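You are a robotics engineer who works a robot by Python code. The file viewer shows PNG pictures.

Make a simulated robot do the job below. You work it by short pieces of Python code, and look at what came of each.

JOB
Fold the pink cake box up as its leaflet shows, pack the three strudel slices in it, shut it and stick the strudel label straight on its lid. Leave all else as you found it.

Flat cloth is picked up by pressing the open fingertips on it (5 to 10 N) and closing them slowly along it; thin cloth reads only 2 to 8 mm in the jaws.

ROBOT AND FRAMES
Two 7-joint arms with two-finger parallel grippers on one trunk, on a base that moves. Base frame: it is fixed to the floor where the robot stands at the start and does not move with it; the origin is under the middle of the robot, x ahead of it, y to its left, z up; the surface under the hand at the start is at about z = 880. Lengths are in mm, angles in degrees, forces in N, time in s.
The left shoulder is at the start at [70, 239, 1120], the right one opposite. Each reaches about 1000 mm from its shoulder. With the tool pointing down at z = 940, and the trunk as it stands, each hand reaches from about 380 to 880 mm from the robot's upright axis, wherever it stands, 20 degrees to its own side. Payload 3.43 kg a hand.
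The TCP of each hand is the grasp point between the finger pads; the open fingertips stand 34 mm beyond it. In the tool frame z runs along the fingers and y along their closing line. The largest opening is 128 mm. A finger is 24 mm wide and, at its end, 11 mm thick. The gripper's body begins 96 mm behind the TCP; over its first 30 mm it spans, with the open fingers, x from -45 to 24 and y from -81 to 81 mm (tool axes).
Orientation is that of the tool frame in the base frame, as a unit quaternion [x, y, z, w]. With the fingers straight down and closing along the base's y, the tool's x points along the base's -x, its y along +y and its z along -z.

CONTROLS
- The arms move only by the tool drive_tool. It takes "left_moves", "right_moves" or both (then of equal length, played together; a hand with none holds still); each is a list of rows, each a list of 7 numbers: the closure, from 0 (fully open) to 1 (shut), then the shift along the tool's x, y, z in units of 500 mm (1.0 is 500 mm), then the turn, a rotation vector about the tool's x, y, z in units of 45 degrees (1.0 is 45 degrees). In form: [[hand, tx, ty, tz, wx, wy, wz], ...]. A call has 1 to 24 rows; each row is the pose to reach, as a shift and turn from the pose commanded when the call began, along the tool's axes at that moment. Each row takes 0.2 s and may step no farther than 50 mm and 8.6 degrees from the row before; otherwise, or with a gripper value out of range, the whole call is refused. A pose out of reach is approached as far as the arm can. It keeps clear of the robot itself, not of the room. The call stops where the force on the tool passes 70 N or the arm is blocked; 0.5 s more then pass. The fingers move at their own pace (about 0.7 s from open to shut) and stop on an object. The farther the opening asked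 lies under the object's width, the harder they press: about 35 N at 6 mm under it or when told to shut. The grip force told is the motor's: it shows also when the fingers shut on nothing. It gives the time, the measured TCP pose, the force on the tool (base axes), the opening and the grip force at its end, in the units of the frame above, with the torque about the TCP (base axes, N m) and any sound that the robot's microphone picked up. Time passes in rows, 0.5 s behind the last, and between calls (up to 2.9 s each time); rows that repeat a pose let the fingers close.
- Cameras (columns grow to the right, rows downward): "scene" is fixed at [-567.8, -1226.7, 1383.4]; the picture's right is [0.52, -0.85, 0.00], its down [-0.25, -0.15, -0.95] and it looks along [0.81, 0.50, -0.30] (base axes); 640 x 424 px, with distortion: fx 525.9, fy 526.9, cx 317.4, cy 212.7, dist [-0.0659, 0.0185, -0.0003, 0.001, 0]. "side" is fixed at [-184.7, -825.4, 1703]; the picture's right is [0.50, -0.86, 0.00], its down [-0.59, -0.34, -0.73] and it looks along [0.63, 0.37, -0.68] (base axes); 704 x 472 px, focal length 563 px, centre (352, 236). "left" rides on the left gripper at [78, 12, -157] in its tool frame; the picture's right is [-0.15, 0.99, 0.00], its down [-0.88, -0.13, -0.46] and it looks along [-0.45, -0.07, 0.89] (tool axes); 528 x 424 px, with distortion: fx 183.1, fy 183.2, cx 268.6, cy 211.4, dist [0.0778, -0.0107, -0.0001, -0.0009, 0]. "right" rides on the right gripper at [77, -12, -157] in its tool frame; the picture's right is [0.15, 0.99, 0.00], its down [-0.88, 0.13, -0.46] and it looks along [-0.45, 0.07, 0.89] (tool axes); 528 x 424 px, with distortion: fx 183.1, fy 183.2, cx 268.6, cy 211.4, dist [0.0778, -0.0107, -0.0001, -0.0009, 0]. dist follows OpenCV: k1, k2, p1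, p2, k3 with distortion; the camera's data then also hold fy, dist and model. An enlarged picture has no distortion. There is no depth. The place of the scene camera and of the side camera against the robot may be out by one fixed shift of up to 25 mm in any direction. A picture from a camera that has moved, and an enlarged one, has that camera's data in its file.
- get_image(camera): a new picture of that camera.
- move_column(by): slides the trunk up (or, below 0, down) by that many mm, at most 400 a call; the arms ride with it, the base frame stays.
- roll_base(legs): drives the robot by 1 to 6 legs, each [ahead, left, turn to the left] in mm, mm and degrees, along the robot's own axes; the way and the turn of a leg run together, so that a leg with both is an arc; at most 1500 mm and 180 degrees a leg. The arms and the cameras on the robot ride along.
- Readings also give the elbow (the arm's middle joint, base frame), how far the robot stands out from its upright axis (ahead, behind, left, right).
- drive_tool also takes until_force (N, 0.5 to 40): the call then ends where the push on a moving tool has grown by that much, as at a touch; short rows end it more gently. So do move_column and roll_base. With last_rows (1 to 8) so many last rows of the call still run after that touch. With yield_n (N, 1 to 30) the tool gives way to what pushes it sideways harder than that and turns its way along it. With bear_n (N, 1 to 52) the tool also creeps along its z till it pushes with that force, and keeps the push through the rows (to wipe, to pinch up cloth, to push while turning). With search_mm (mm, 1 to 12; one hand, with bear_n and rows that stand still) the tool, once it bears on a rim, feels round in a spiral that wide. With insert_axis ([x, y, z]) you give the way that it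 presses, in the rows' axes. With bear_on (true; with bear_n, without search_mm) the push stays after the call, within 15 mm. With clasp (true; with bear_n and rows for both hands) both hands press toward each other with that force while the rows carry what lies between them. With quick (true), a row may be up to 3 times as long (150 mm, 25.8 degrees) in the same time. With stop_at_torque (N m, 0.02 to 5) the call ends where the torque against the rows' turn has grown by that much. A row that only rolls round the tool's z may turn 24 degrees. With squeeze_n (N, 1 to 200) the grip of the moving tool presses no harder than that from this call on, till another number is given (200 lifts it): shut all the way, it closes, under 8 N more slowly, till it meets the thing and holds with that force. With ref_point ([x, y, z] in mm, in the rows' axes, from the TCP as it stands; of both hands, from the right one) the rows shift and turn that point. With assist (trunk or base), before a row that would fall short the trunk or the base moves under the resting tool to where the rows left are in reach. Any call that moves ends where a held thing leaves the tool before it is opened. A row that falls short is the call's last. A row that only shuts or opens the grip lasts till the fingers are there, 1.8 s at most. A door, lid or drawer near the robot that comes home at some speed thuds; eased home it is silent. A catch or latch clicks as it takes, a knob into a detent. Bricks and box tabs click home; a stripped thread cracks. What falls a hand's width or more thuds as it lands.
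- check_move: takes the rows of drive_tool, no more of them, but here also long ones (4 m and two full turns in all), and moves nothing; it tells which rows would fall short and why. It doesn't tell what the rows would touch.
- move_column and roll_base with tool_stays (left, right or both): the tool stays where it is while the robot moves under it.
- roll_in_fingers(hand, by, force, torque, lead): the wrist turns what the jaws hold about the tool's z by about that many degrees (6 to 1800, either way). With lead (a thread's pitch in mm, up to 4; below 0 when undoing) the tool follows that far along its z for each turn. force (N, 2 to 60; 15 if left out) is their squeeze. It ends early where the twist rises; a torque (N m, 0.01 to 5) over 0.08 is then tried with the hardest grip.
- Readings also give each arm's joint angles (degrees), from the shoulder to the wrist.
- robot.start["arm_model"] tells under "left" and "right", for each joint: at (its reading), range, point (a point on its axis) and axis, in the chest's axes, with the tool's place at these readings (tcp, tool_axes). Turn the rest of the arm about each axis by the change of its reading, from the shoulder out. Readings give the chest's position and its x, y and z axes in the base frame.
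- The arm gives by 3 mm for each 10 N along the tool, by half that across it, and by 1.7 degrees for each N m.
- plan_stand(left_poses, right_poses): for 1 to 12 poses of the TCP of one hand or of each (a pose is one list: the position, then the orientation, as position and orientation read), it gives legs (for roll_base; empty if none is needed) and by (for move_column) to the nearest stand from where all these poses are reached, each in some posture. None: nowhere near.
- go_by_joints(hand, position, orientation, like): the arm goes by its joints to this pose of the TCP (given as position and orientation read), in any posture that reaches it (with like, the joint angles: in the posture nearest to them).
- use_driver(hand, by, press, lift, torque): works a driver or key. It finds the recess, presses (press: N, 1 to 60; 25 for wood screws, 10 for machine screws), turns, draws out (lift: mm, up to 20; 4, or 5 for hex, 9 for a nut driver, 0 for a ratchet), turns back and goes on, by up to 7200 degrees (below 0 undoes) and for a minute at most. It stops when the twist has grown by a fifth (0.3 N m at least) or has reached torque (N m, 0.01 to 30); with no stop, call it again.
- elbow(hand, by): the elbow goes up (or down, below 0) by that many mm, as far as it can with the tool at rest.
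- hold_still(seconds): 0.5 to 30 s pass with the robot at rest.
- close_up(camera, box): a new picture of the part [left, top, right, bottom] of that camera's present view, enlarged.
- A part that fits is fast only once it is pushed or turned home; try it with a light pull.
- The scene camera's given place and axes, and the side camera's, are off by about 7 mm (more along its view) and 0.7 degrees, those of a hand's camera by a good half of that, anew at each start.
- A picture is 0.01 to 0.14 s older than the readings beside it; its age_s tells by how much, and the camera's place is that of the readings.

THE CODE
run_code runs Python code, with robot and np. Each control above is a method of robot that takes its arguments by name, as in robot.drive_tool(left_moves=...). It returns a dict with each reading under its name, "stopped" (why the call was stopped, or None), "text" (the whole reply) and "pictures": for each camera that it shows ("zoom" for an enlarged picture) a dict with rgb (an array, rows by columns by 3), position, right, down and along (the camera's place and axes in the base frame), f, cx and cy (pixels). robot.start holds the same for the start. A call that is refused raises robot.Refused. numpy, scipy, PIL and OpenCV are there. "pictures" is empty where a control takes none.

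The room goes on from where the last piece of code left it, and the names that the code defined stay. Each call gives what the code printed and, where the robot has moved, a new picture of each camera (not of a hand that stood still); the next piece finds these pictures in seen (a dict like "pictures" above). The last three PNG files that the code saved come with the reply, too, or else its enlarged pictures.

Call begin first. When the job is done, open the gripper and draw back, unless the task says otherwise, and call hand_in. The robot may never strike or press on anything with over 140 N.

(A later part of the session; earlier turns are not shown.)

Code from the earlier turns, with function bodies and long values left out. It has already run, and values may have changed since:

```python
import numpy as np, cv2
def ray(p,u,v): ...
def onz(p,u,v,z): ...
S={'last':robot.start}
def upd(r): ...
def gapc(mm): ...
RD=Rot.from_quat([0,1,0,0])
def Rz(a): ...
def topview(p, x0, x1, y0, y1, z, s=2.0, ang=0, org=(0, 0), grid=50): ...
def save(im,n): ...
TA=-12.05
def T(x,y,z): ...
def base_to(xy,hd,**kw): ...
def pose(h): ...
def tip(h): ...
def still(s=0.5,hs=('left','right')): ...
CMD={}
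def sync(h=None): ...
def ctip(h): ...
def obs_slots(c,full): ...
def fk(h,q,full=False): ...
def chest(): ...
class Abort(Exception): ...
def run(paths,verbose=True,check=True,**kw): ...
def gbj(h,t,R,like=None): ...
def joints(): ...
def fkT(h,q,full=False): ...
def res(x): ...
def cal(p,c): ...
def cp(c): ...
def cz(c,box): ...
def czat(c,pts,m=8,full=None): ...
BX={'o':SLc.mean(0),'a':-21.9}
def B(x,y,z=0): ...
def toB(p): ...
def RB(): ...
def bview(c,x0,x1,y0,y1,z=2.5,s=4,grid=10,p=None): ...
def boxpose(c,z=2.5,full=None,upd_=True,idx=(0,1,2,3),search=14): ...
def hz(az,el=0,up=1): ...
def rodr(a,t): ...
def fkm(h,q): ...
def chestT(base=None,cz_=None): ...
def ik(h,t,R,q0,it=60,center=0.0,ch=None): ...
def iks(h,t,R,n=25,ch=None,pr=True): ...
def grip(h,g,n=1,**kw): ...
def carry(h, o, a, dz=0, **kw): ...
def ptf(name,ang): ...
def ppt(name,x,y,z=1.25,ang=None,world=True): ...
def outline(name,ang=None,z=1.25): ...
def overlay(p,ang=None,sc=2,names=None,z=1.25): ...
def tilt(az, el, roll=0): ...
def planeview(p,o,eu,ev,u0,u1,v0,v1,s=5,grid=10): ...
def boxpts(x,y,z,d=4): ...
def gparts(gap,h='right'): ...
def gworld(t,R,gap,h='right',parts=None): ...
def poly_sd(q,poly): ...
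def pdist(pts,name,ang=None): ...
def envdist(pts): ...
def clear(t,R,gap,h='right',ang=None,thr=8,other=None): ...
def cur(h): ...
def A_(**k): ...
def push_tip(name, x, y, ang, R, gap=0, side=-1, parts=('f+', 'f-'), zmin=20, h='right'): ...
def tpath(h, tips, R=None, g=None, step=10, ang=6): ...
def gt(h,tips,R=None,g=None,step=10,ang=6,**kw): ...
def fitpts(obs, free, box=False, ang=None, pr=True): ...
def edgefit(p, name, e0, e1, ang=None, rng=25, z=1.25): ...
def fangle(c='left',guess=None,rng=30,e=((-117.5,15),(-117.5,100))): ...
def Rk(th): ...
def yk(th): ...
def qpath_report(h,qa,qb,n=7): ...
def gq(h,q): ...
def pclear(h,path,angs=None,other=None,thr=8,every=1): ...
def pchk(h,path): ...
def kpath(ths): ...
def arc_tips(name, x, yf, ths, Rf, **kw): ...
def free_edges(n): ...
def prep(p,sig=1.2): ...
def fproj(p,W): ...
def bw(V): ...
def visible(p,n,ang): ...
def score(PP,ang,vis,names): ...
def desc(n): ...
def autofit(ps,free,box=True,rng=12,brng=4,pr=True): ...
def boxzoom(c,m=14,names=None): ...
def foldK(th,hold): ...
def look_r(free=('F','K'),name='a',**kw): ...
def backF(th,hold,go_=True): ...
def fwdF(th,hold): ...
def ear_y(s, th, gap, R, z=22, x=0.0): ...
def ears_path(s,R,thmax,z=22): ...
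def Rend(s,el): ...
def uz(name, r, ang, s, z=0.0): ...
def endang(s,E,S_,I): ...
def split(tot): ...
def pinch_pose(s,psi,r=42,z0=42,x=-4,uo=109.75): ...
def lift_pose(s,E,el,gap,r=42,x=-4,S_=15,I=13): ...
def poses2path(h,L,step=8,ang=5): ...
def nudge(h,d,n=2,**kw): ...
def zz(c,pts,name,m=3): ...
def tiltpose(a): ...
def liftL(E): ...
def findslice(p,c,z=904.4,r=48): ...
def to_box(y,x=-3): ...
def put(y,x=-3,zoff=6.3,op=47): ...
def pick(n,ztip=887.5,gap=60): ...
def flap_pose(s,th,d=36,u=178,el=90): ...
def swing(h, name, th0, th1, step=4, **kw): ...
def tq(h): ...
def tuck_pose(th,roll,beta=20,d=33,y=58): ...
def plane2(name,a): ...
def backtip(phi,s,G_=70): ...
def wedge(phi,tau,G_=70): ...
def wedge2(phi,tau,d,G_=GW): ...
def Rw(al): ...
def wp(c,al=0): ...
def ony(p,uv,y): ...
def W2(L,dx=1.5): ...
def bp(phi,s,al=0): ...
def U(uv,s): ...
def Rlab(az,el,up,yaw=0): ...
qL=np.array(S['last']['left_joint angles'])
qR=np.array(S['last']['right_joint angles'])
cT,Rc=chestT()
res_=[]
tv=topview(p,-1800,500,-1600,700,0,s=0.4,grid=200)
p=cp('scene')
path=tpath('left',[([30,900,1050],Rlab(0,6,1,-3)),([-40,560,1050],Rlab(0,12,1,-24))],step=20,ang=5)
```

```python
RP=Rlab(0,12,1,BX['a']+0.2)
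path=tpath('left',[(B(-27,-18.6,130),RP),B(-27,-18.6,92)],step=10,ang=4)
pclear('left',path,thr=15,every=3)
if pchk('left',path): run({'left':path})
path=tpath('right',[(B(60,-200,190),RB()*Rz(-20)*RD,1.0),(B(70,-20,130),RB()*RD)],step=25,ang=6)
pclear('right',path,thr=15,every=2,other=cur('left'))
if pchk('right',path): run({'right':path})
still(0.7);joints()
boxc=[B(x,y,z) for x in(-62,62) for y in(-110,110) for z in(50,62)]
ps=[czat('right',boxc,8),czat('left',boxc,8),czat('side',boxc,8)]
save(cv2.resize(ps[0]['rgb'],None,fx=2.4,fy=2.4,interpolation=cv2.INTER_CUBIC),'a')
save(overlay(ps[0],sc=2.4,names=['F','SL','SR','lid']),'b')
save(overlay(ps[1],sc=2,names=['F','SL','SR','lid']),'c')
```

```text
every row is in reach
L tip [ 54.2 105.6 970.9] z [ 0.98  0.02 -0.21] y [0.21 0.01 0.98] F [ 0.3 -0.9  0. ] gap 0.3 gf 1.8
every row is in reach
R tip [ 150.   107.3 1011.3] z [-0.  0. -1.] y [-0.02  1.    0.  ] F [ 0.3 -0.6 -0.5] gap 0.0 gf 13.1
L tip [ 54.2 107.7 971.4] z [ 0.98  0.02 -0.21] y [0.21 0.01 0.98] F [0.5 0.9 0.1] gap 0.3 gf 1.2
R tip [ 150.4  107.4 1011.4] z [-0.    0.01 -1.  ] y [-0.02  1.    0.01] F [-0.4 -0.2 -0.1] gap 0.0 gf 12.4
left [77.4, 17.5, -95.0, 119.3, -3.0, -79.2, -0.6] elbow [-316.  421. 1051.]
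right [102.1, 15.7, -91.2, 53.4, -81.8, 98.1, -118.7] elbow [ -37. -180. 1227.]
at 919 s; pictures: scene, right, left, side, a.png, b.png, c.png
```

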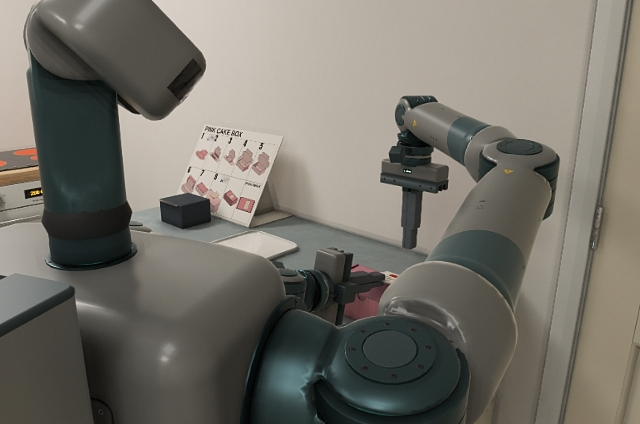

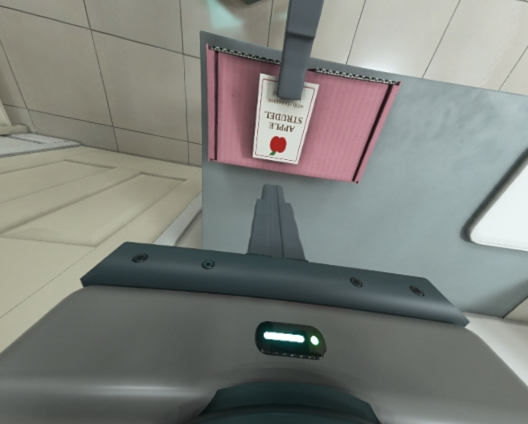

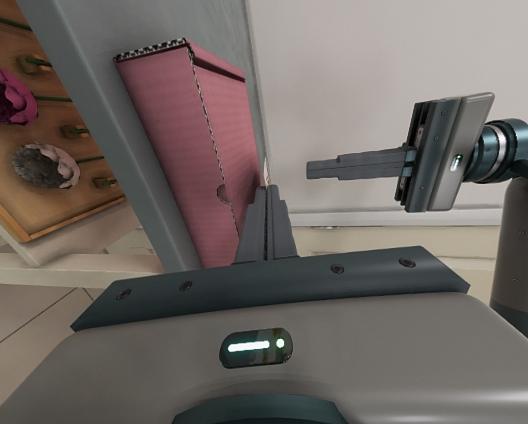

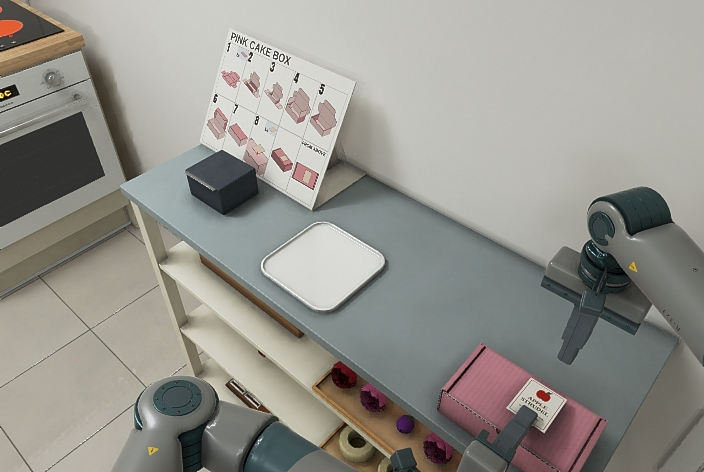

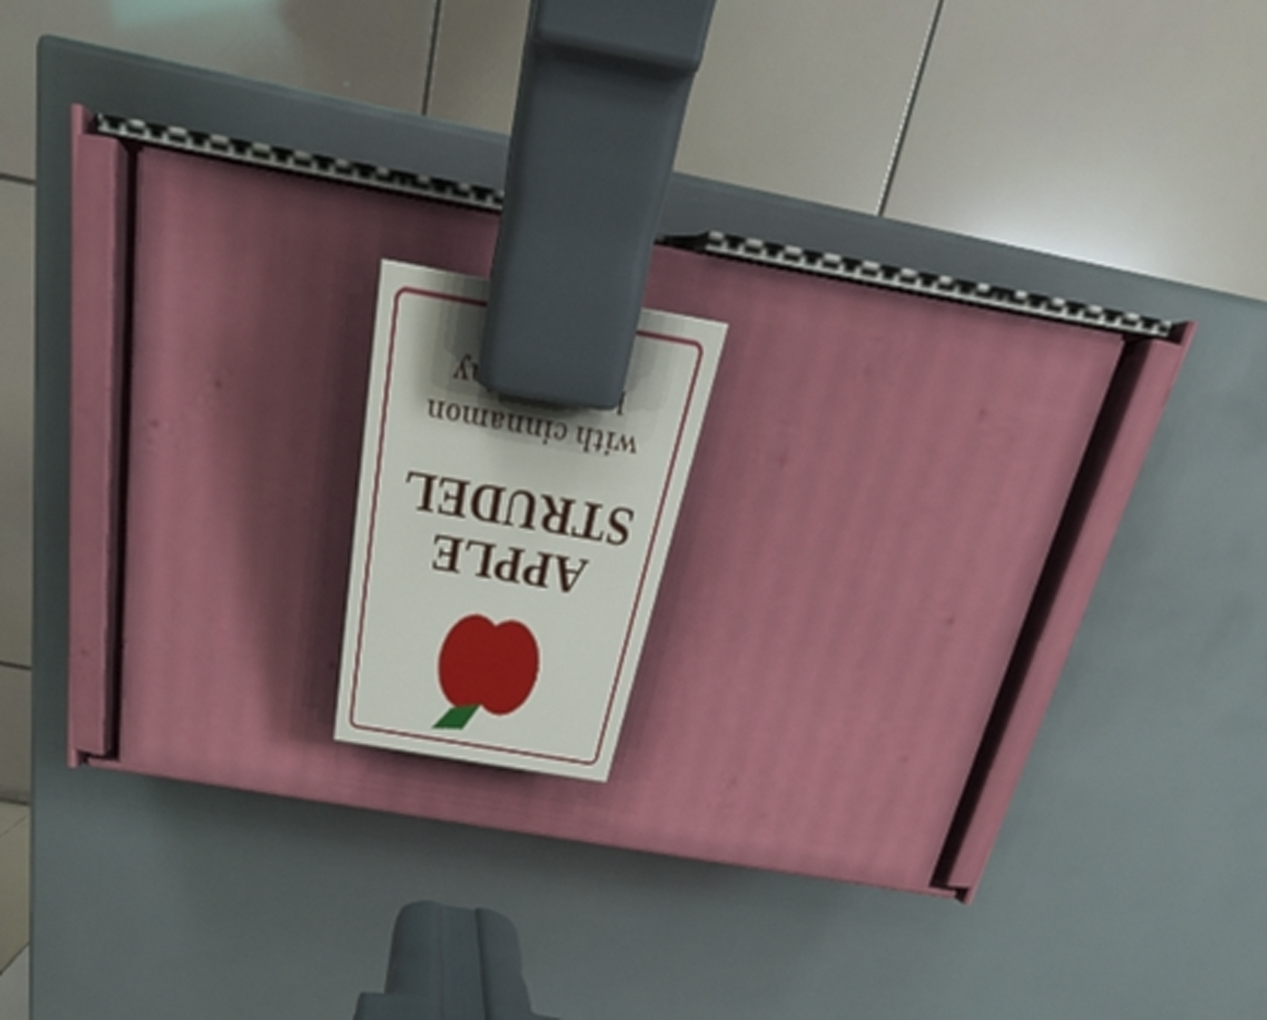

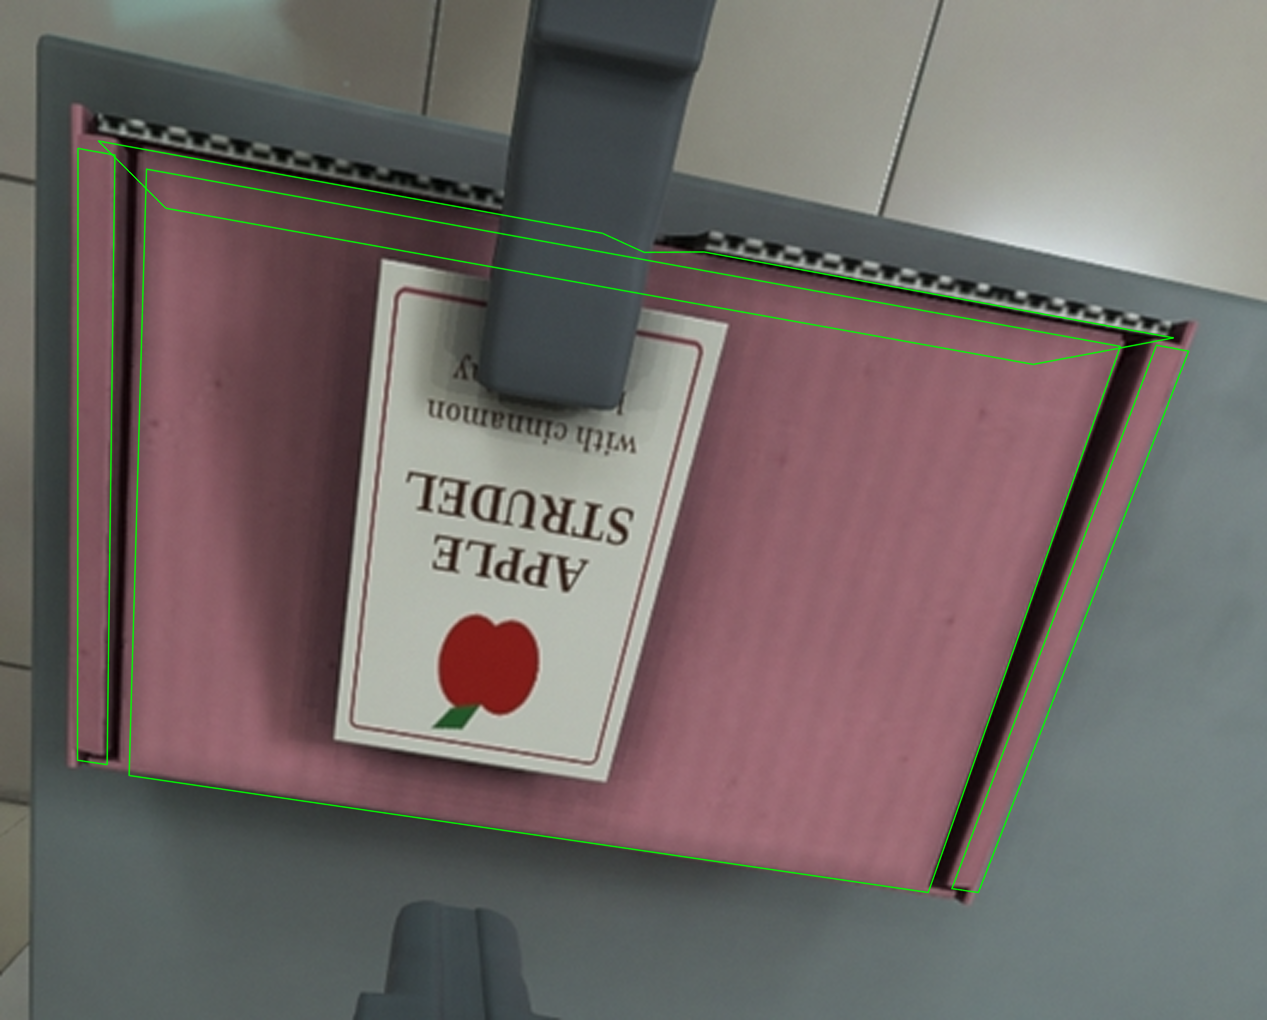

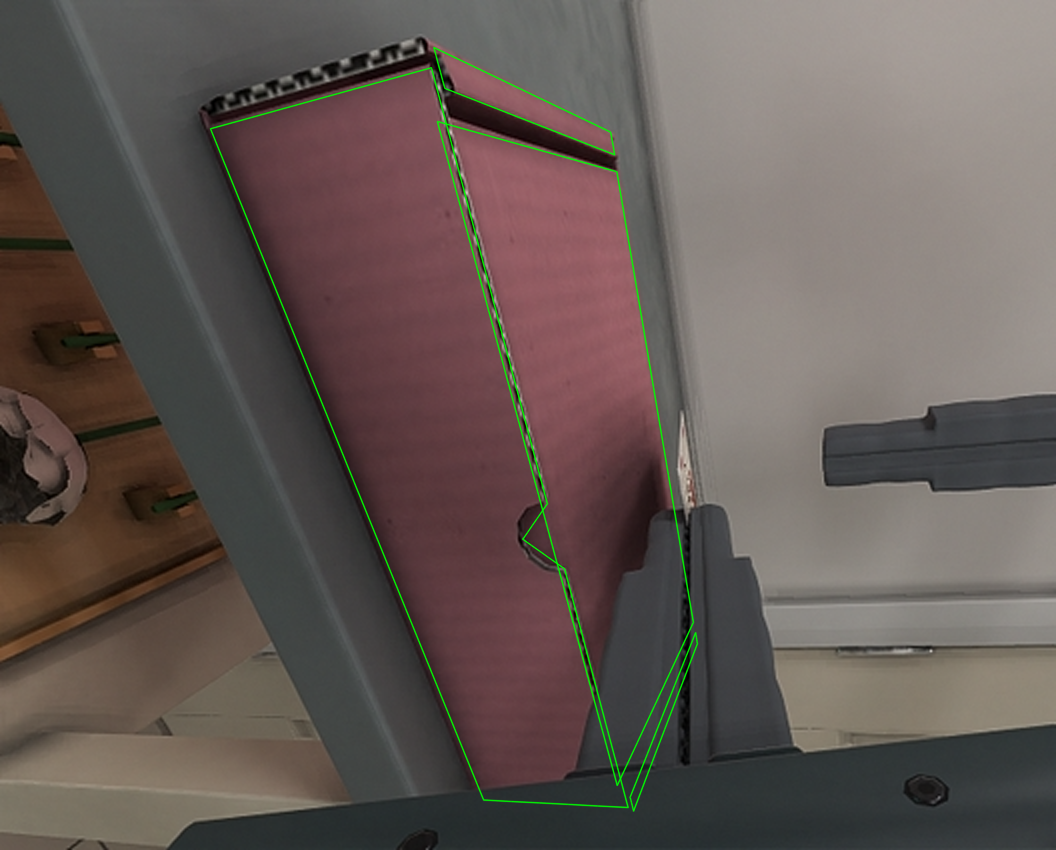

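```python
def rectfit(P,model):
    P=np.array(P)[:,:2];M=np.array(model,float);pc=P.mean(0);mc=M.mean(0);A=(P-pc);Mm=M-mc
    a=np.arctan2((Mm[:,0]*A[:,1]-Mm[:,1]*A[:,0]).sum(),(Mm*A).sum());sc=np.sqrt((A**2).sum()/(Mm**2).sum())
    return pc,np.degrees(a),sc
p=ps[0]
bc=[onz(p,*U(uv,2.4),880.4+61) for uv in((73,104),(1196,323),(971,903),(69,766))]
print(np.round(bc,1));o_,a_,sc=rectfit(bc,[(-60.3,-109.75),(-60.3,109.75),(60.3,109.75),(60.3,-109.75)]);print(o_,a_,sc)
n_=pose('left')[1].apply([0,1,0]);t_=tip('left')
def onplane(p,uv,t_,n_):
    o,d=ray(p,*uv);return o+d*((t_-o)@n_)/(d@n_)
lc=[onplane(p,U(uv,2.4),t_,n_) for uv in((382,259),(729,323),(606,781),(334,740))]
print(np.round(lc,1));print(rectfit(lc,[(-41.6,-30),(-41.6,30),(41.6,30),(41.6,-30)]))
BX['o'][:]=o_;BX['a']=a_
print(np.round([toB(x) for x in lc],1),toB(t_))
```

```text
[[ 20.3  14.3 941.4]
 [ 17.2 232.4 941.4]
 [137.5 235.  941.4]
 [141.1  16.  941.4]]
[ 79.01 124.39] 0.9124319247501265 0.996781582841313
[[ 38.5  75.4 975. ]
 [ 37.4 135.4 974.8]
 [120.4 136.6 957.2]
 [121.7  76.7 957.3]]
(array([ 79.47, 106.01]), np.float64(0.9297400361520033), np.float64(0.9988318846536643))
[[-41.3 -48.3  94.6]
 [-41.5  11.6  94.4]
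 [ 41.6  11.5  76.8]
 [ 41.9 -48.4  76.9]] [-25.12 -16.25  91.04]
at 919 s; pictures: none, as the robot has not moved
```

```python
nudge('left',[0.7,-1.6,-13.5],n=5,until_force=2)
gt('right',[(B(46,-20,85),RB()*RD)],step=10)
still(0.7)
def meas_label(p,z=None):
    # corners of the white label, by edge fit on a mask
    im=p['rgb'].astype(float);m=((im[...,1]>0.82*im[...,0])&(im.mean(2)>125)).astype(np.uint8)
    return m
p=czat('right',[B(x,y,z) for x in(-62,62) for y in(-110,110) for z in(50,62)],8);pR=p
save(cv2.resize(p['rgb'],None,fx=2.4,fy=2.4,interpolation=cv2.INTER_CUBIC),'a')
p=czat('left',[B(x,y,z) for x in(-62,62) for y in(-70,40) for z in(55,85)],4)
save(cv2.resize(p['rgb'],None,fx=2,fy=2,interpolation=cv2.INTER_CUBIC),'b')
print(toB(tip('left')),toB(tip('right')))
```

```text
L tip [ 53.4 105.5 957.6] z [ 0.98  0.02 -0.21] y [0.21 0.01 0.98] F [-0.4  0.2  0. ] gap 0.3 gf 1.1
R tip [124.3 103.1 967. ] z [ 0.  0. -1.] y [-0.02  1.    0.  ] F [-0.3  0.3  0.1] gap 0.0 gf 12.5
L tip [ 53.4 105.6 957.5] z [ 0.98  0.02 -0.21] y [0.21 0.01 0.98] F [-1.  -0.3 -0.3] gap 0.3 gf 1.8
R tip [124.2 103.5 966.9] z [ 0.  0. -1.] y [-0.02  1.    0.  ] F [ 0.1 -0.6  0.4] gap 0.0 gf 12.6
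[-25.93 -18.34  77.14] [ 44.85 -21.61  86.5 ]
at 923 s; pictures: scene, right, left, side, a.png, b.png
```

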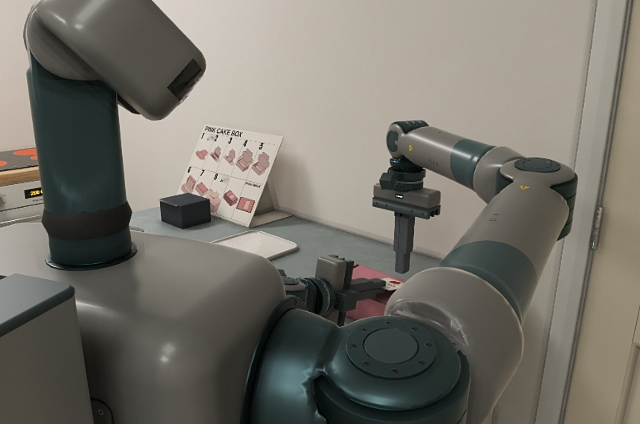

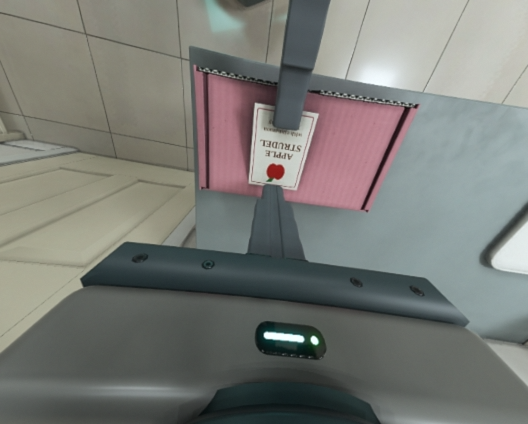

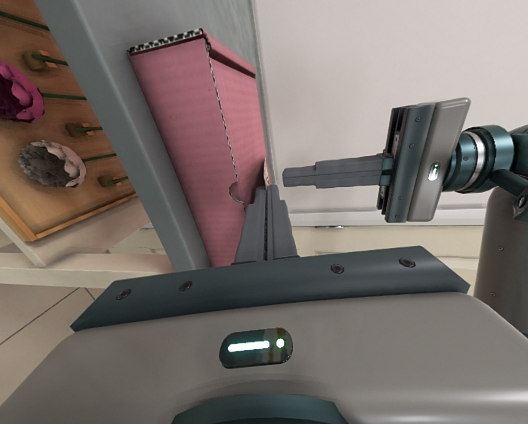

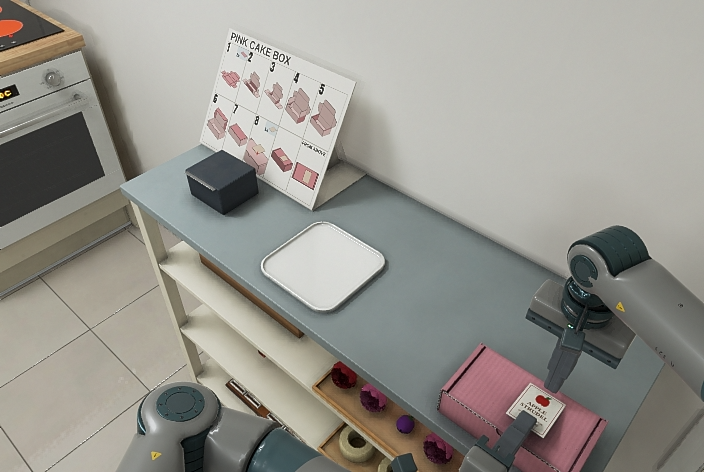

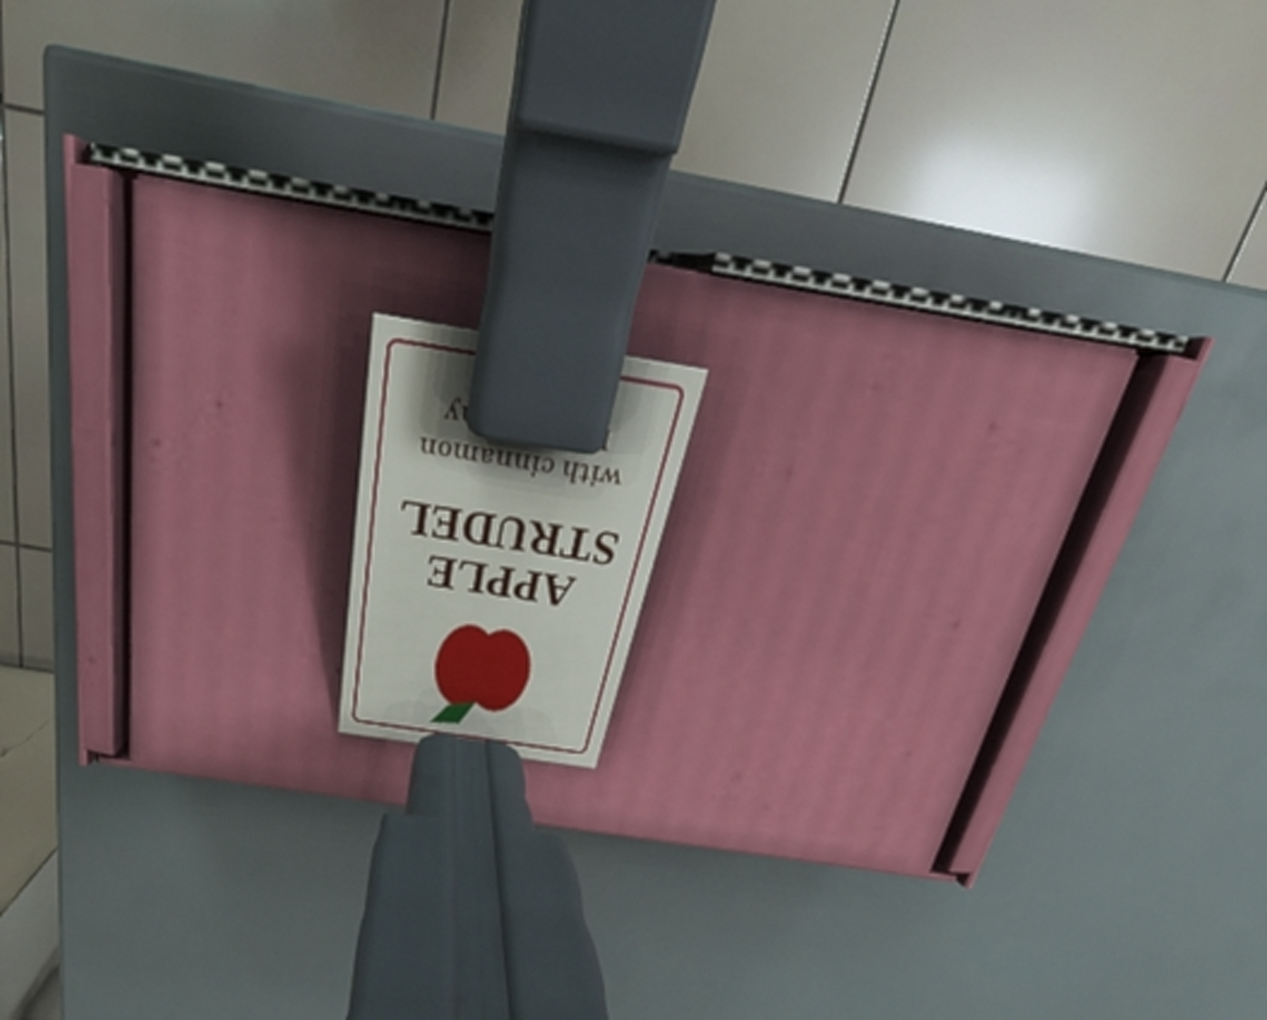

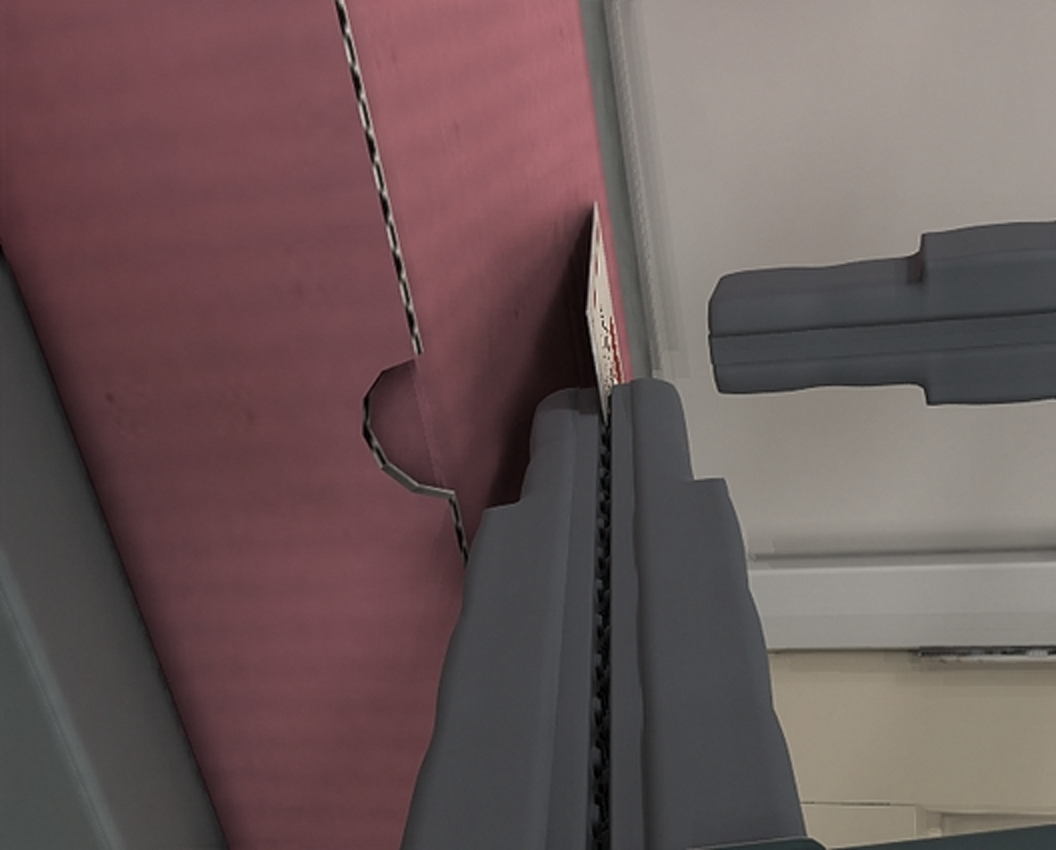

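```python
p=pR
bc=[onz(p,*U(uv,2.4),880.4+61) for uv in((64,134),(1212,339),(971,886),(81,764))]
o_,a_,sc=rectfit(bc,[(-60.3,-109.75),(-60.3,109.75),(60.3,109.75),(60.3,-109.75)]);print(o_,a_,sc)
n_=pose('left')[1].apply([0,1,0]);t_=tip('left')
lc=[onplane(p,U(uv,2.4),t_,n_) for uv in((373,313),(707,369),(596,767),(338,732))]
print(rectfit(lc,[(-41.6,-30),(-41.6,30),(41.6,30),(41.6,-30)]))
BX['o'][:]=o_;BX['a']=a_
L_=np.array([toB(x) for x in lc]);print(np.round(L_,1))
dx=42.5-L_[2:,0].mean();dy=-20-L_[:,1].mean();print(dx,dy)
assert abs(dx)<3 and abs(dy)<3
nudge('left',[dx,dy,0],n=2,verbose=False);print(toB(tip('left')))
nudge('left',[0,0,-1.6],n=2,until_force=2);print(toB(tip('left')))
gt('right',[B(46,-20,68)],step=5,verbose=False);print(toB(tip('right')))
r=gt('right',[B(46,-20,59)],step=1,until_force=2.5)
still(0.7)
print(toB(tip('left')),toB(tip('right')))
p=czat('right',[B(x,y,z) for x in(-62,62) for y in(-110,110) for z in(50,62)],8);pR=p
save(cv2.resize(p['rgb'],None,fx=2.4,fy=2.4,interpolation=cv2.INTER_CUBIC),'a')
p=czat('left',[B(x,y,z) for x in(-62,62) for y in(-70,40) for z in(55,85)],4)
save(cv2.resize(p['rgb'],None,fx=2,fy=2,interpolation=cv2.INTER_CUBIC),'b')
```

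```text
[ 78.31 124.28] 0.8886407080224056 1.0012145669260073
(array([ 79.85, 104.27]), np.float64(1.012390354743271), np.float64(1.0052219491845622))
[[-40.5 -50.2  80.5]
 [-40.6  10.   80.3]
 [ 42.8  10.3  62.6]
 [ 43.2 -50.3  62.7]]
-0.5247435239354985 0.030359558554170718
[-25.23 -18.25  77.14]
L tip [ 54.1 106.6 955.4] z [ 0.98  0.02 -0.21] y [0.21 0.01 0.98] F [-0.9  0.4 -0.4] gap 0.3 gf 1.5
[-24.5  -17.29  75.04]
[ 44.93 -19.37  68.3 ]
R tip [124.6 105.4 944.6] z [ 0.  0. -1.] y [-0.02  1.    0.  ] F [ 0.8 -0.3  0.3] gap 0.0 gf 12.9
STOPPED stopped in row 7 (right hand): the force on the tool changed by as much as was asked; the commanded pose now lies on the row's line, as far along as the tool got
L tip [ 54.  106.7 955.4] z [ 0.98  0.02 -0.21] y [0.21 0.01 0.98] F [0.7 1.2 0.1] gap 0.3 gf 1.1
R tip [124.4 105.7 944.6] z [ 0.  0. -1.] y [-0.02  1.    0.  ] F [-0.2  0.5  1.7] gap 0.0 gf 13.1
[-24.62 -17.21  75.04] [ 45.84 -19.29  64.2 ]
at 929 s; pictures: scene, right, side, a.png, b.png
```

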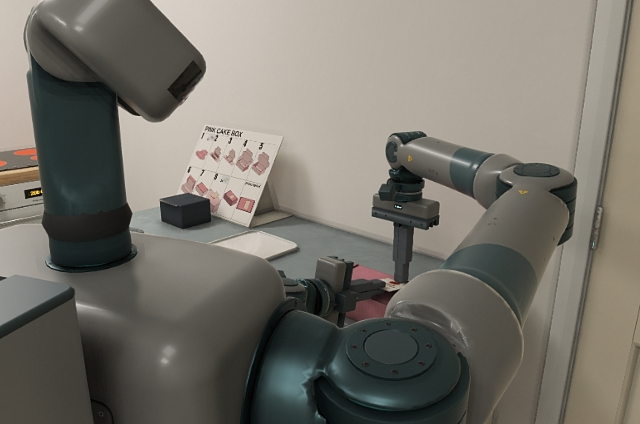

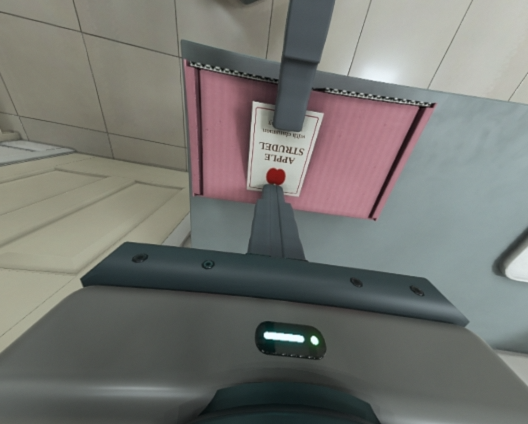

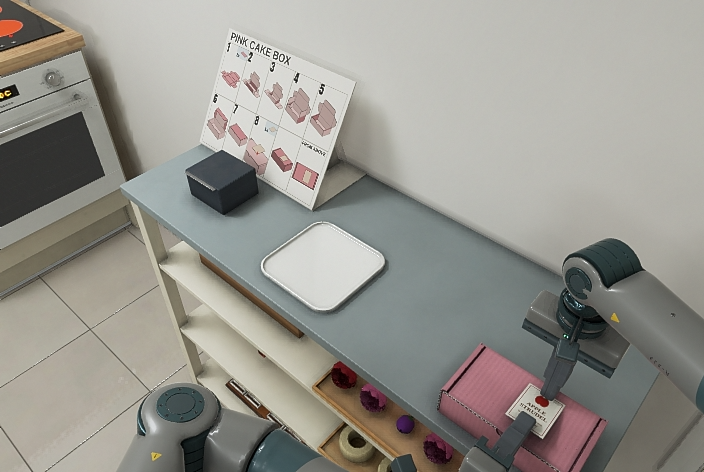

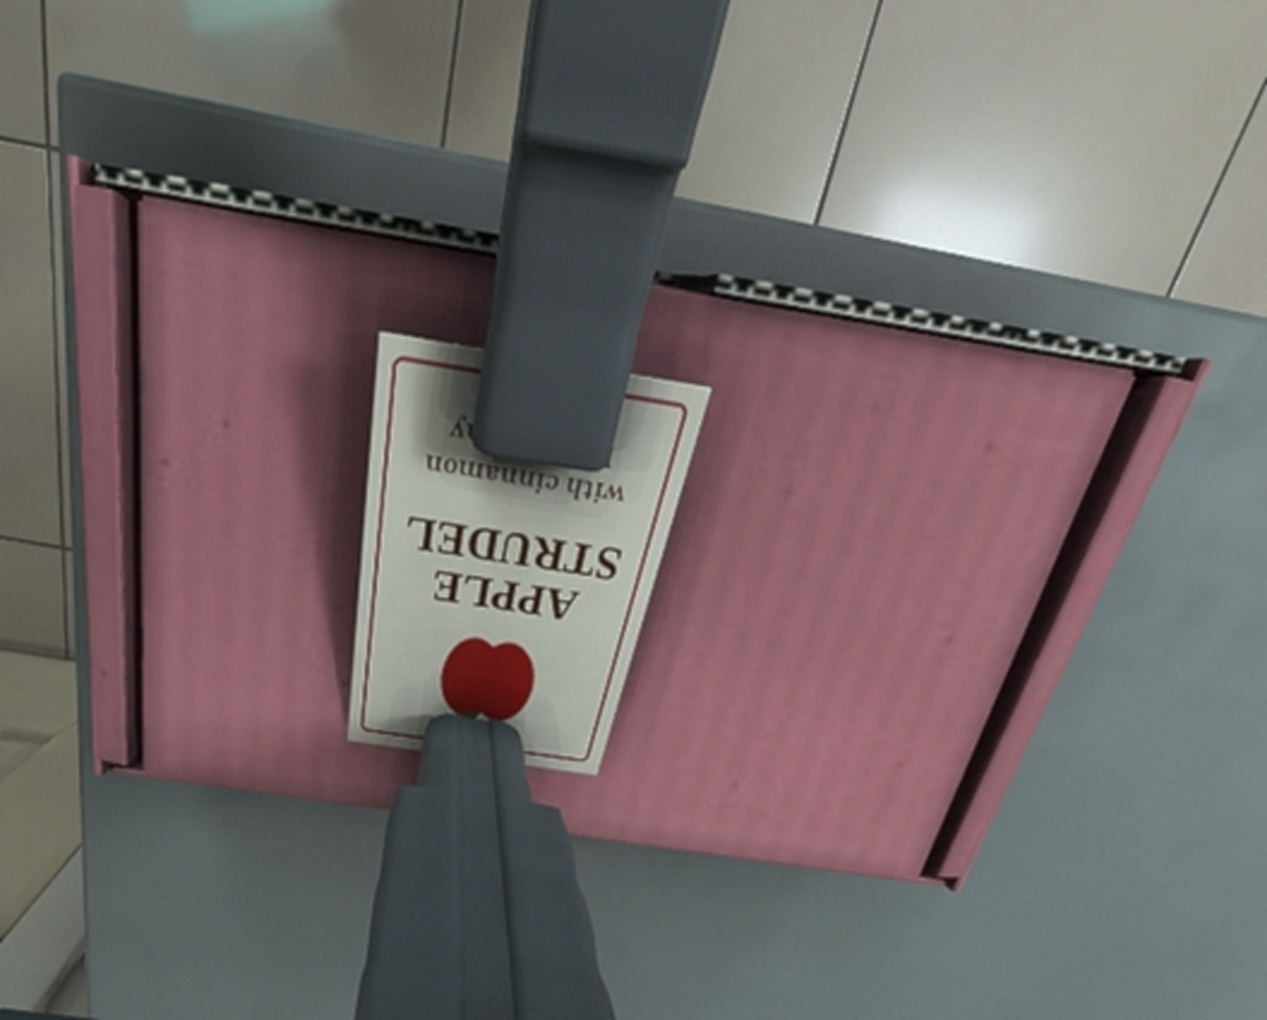

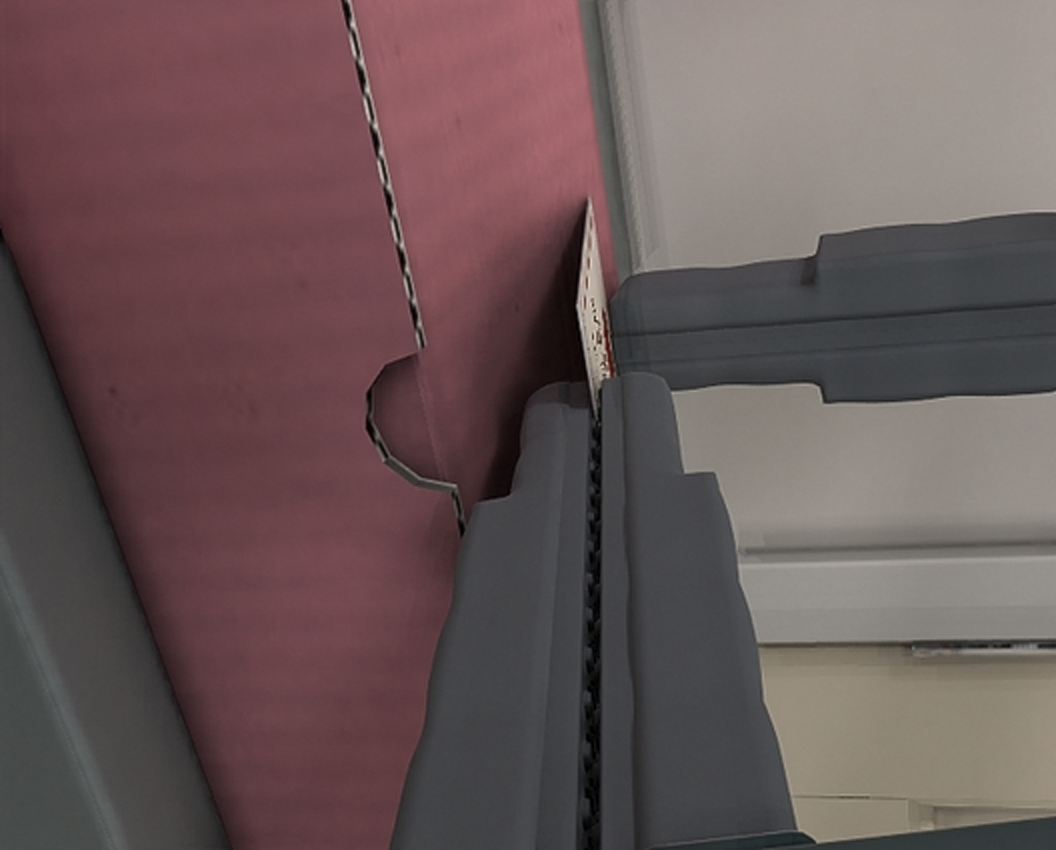

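```python
p_,R_=CMD['right']
run({'right':[(p_,R_,1.0)]*4},check=False,bear_n=4,bear_on=True)
p_,R_=CMD['left']
run({'left':[(p_+[0,0,1.0],R_,gapc(6))]+[(p_+[0,0,1.5],R_,gapc(6))]*3},check=False)
still(0.5)
print(toB(tip('left')),toB(tip('right')))
t=toB(ctip('left'))
r=gt('left',[B(t[0]-11,t[1],t[2])],step=2,until_force=3)
p=czat('left',[B(x,y,z) for x in(-62,62) for y in(-70,40) for z in(55,85)],4)
save(cv2.resize(p['rgb'],None,fx=2,fy=2,interpolation=cv2.INTER_CUBIC),'b')
p=czat('right',[B(x,y,z) for x in(-62,62) for y in(-110,110) for z in(50,62)],8);pR=p
save(cv2.resize(p['rgb'],None,fx=2.4,fy=2.4,interpolation=cv2.INTER_CUBIC),'a')
still(0.5)
```

```text
R tip [124.5 105.7 944.4] z [-0.  0. -1.] y [-0.02  1.    0.  ] F [-0.9  0.3  4.4] gap 0.0 gf 12.9
L tip [ 53.4 105.6 956.7] z [ 0.98  0.02 -0.21] y [0.21 0.   0.98] F [ 0.2 -0.3 -0.1] gap 7.1 gf 0.4
L tip [ 53.5 105.6 956.8] z [ 0.98  0.02 -0.21] y [0.21 0.   0.98] F [ 0.1  0.4 -0.1] gap 7.1 gf 0.3
R tip [124.8 105.5 944.2] z [ 0.  0. -1.] y [-0.02  1.    0.  ] F [-1.3  0.7  4.2] gap 0.0 gf 12.4
[-25.12 -18.32  76.37] [ 46.18 -19.46  63.8 ]
L tip [ 43.3 104.3 956.4] z [ 0.98  0.02 -0.21] y [0.21 0.   0.98] F [ 0.2 -0.4 -1. ] gap 7.1 gf 0.2
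L tip [ 42.9 104.5 956.4] z [ 0.98  0.02 -0.21] y [0.21 0.   0.98] F [-0.2 -0.4 -1. ] gap 7.1 gf 0.0
R tip [125.2 103.8 942.7] z [ 0.  0. -1.] y [-0.02  1.    0.  ] F [-0.6  0.6  3.3] gap 0.0 gf 12.8
at 933 s; pictures: scene, left, side, b.png, a.png
```

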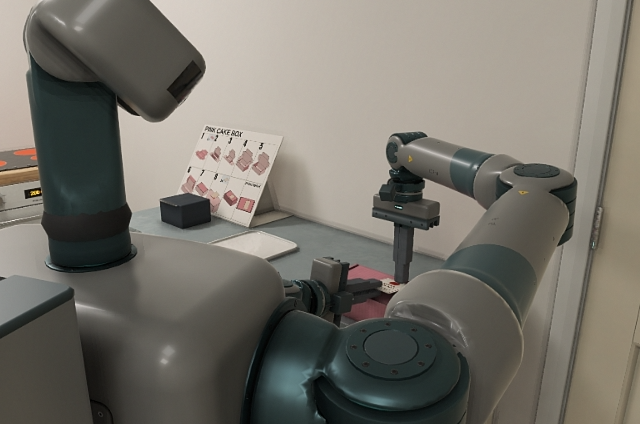

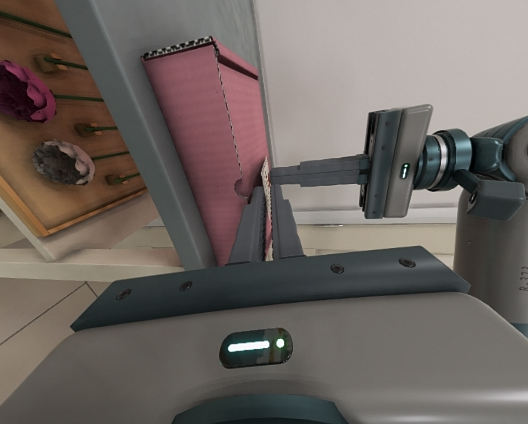

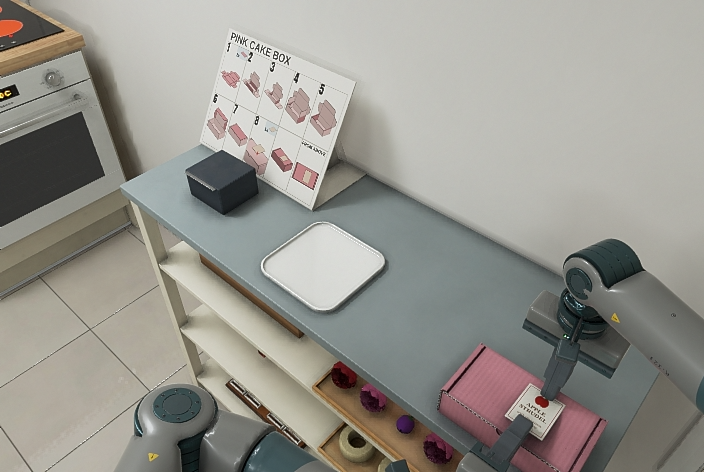

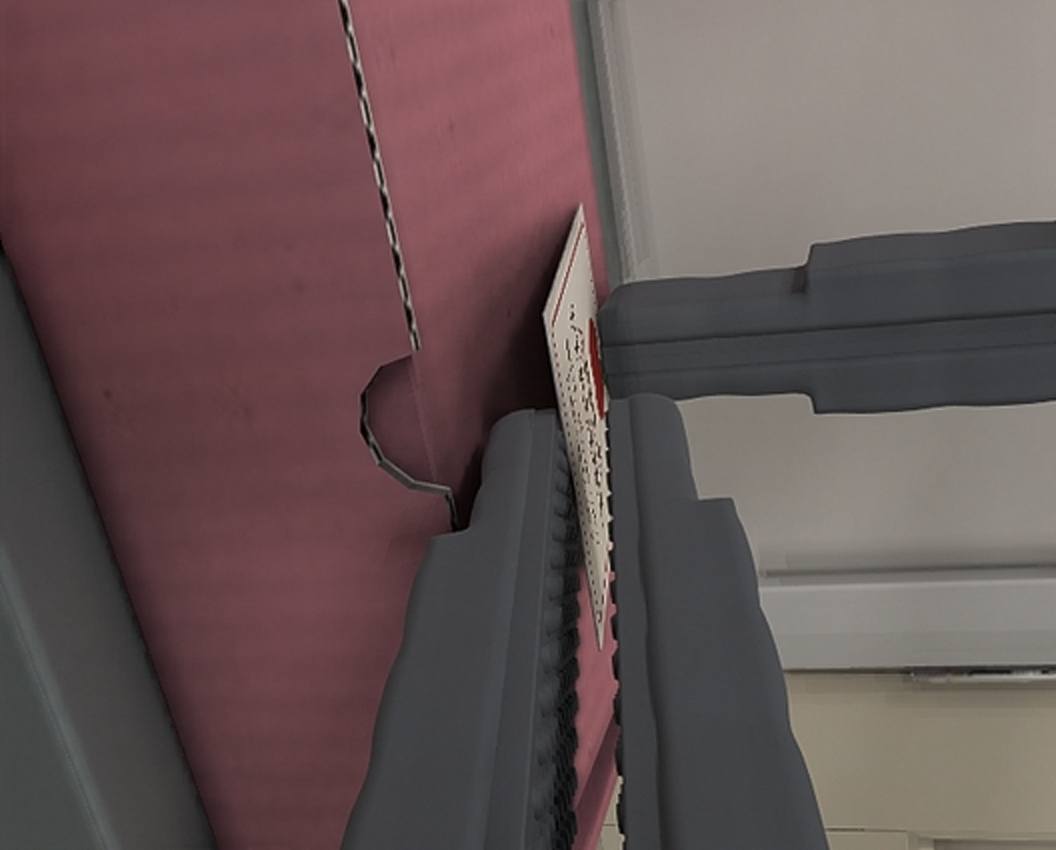

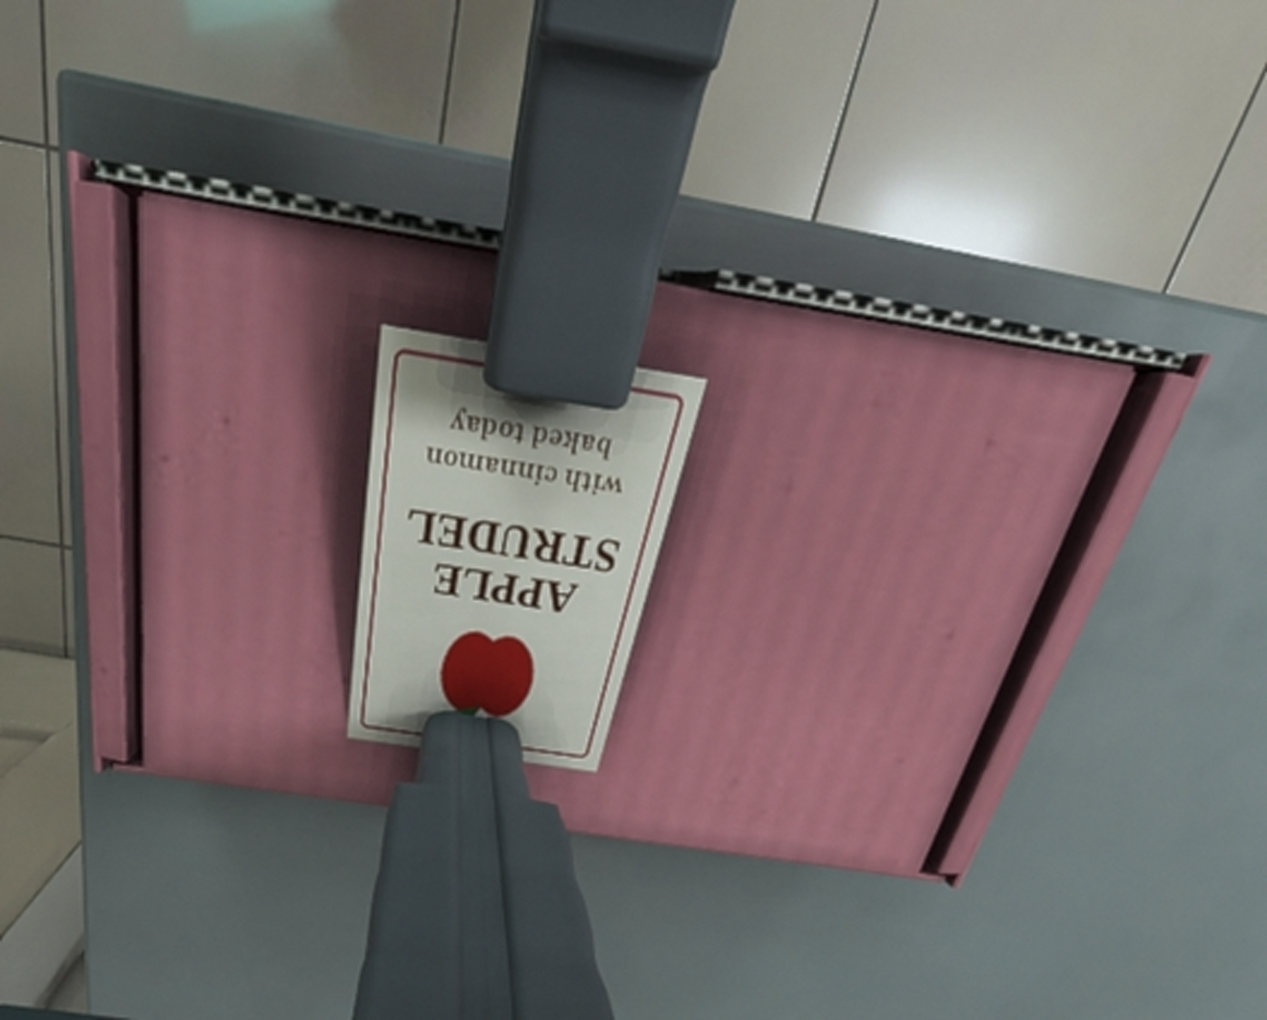

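```python
t=toB(ctip('left'))
r=gt('left',[B(t[0]-11,t[1],t[2]),B(t[0]-25,t[1],t[2]+5)],step=2,until_force=3)
still(1.5)
p=czat('left',[B(x,y,z) for x in(-62,62) for y in(-70,40) for z in(55,85)],4)
save(cv2.resize(p['rgb'],None,fx=2,fy=2,interpolation=cv2.INTER_CUBIC),'b')
p=czat('right',[B(x,y,z) for x in(-62,62) for y in(-110,110) for z in(50,62)],8);pR=p
save(cv2.resize(p['rgb'],None,fx=2.4,fy=2.4,interpolation=cv2.INTER_CUBIC),'a')
print(toB(tip('left')),toB(tip('right')))
```

```text
L tip [ 19.  106.7 961.5] z [ 0.98  0.02 -0.21] y [0.21 0.   0.98] F [ 0.3 -0.  -0.5] gap 6.7 gf 0.1
L tip [ 19.1 106.8 961.4] z [ 0.98  0.02 -0.21] y [0.21 0.   0.98] F [-0.9 -0.2  0.7] gap 6.7 gf 0.1
R tip [125.2 103.1 941.8] z [ 0.  0. -1.] y [-0.01  1.    0.  ] F [ 0.1 -0.2  5.3] gap 0.0 gf 12.7
[-59.52 -16.55  80.97] [ 46.52 -21.91  61.4 ]
at 939 s; pictures: scene, left, side, b.png, a.png
```

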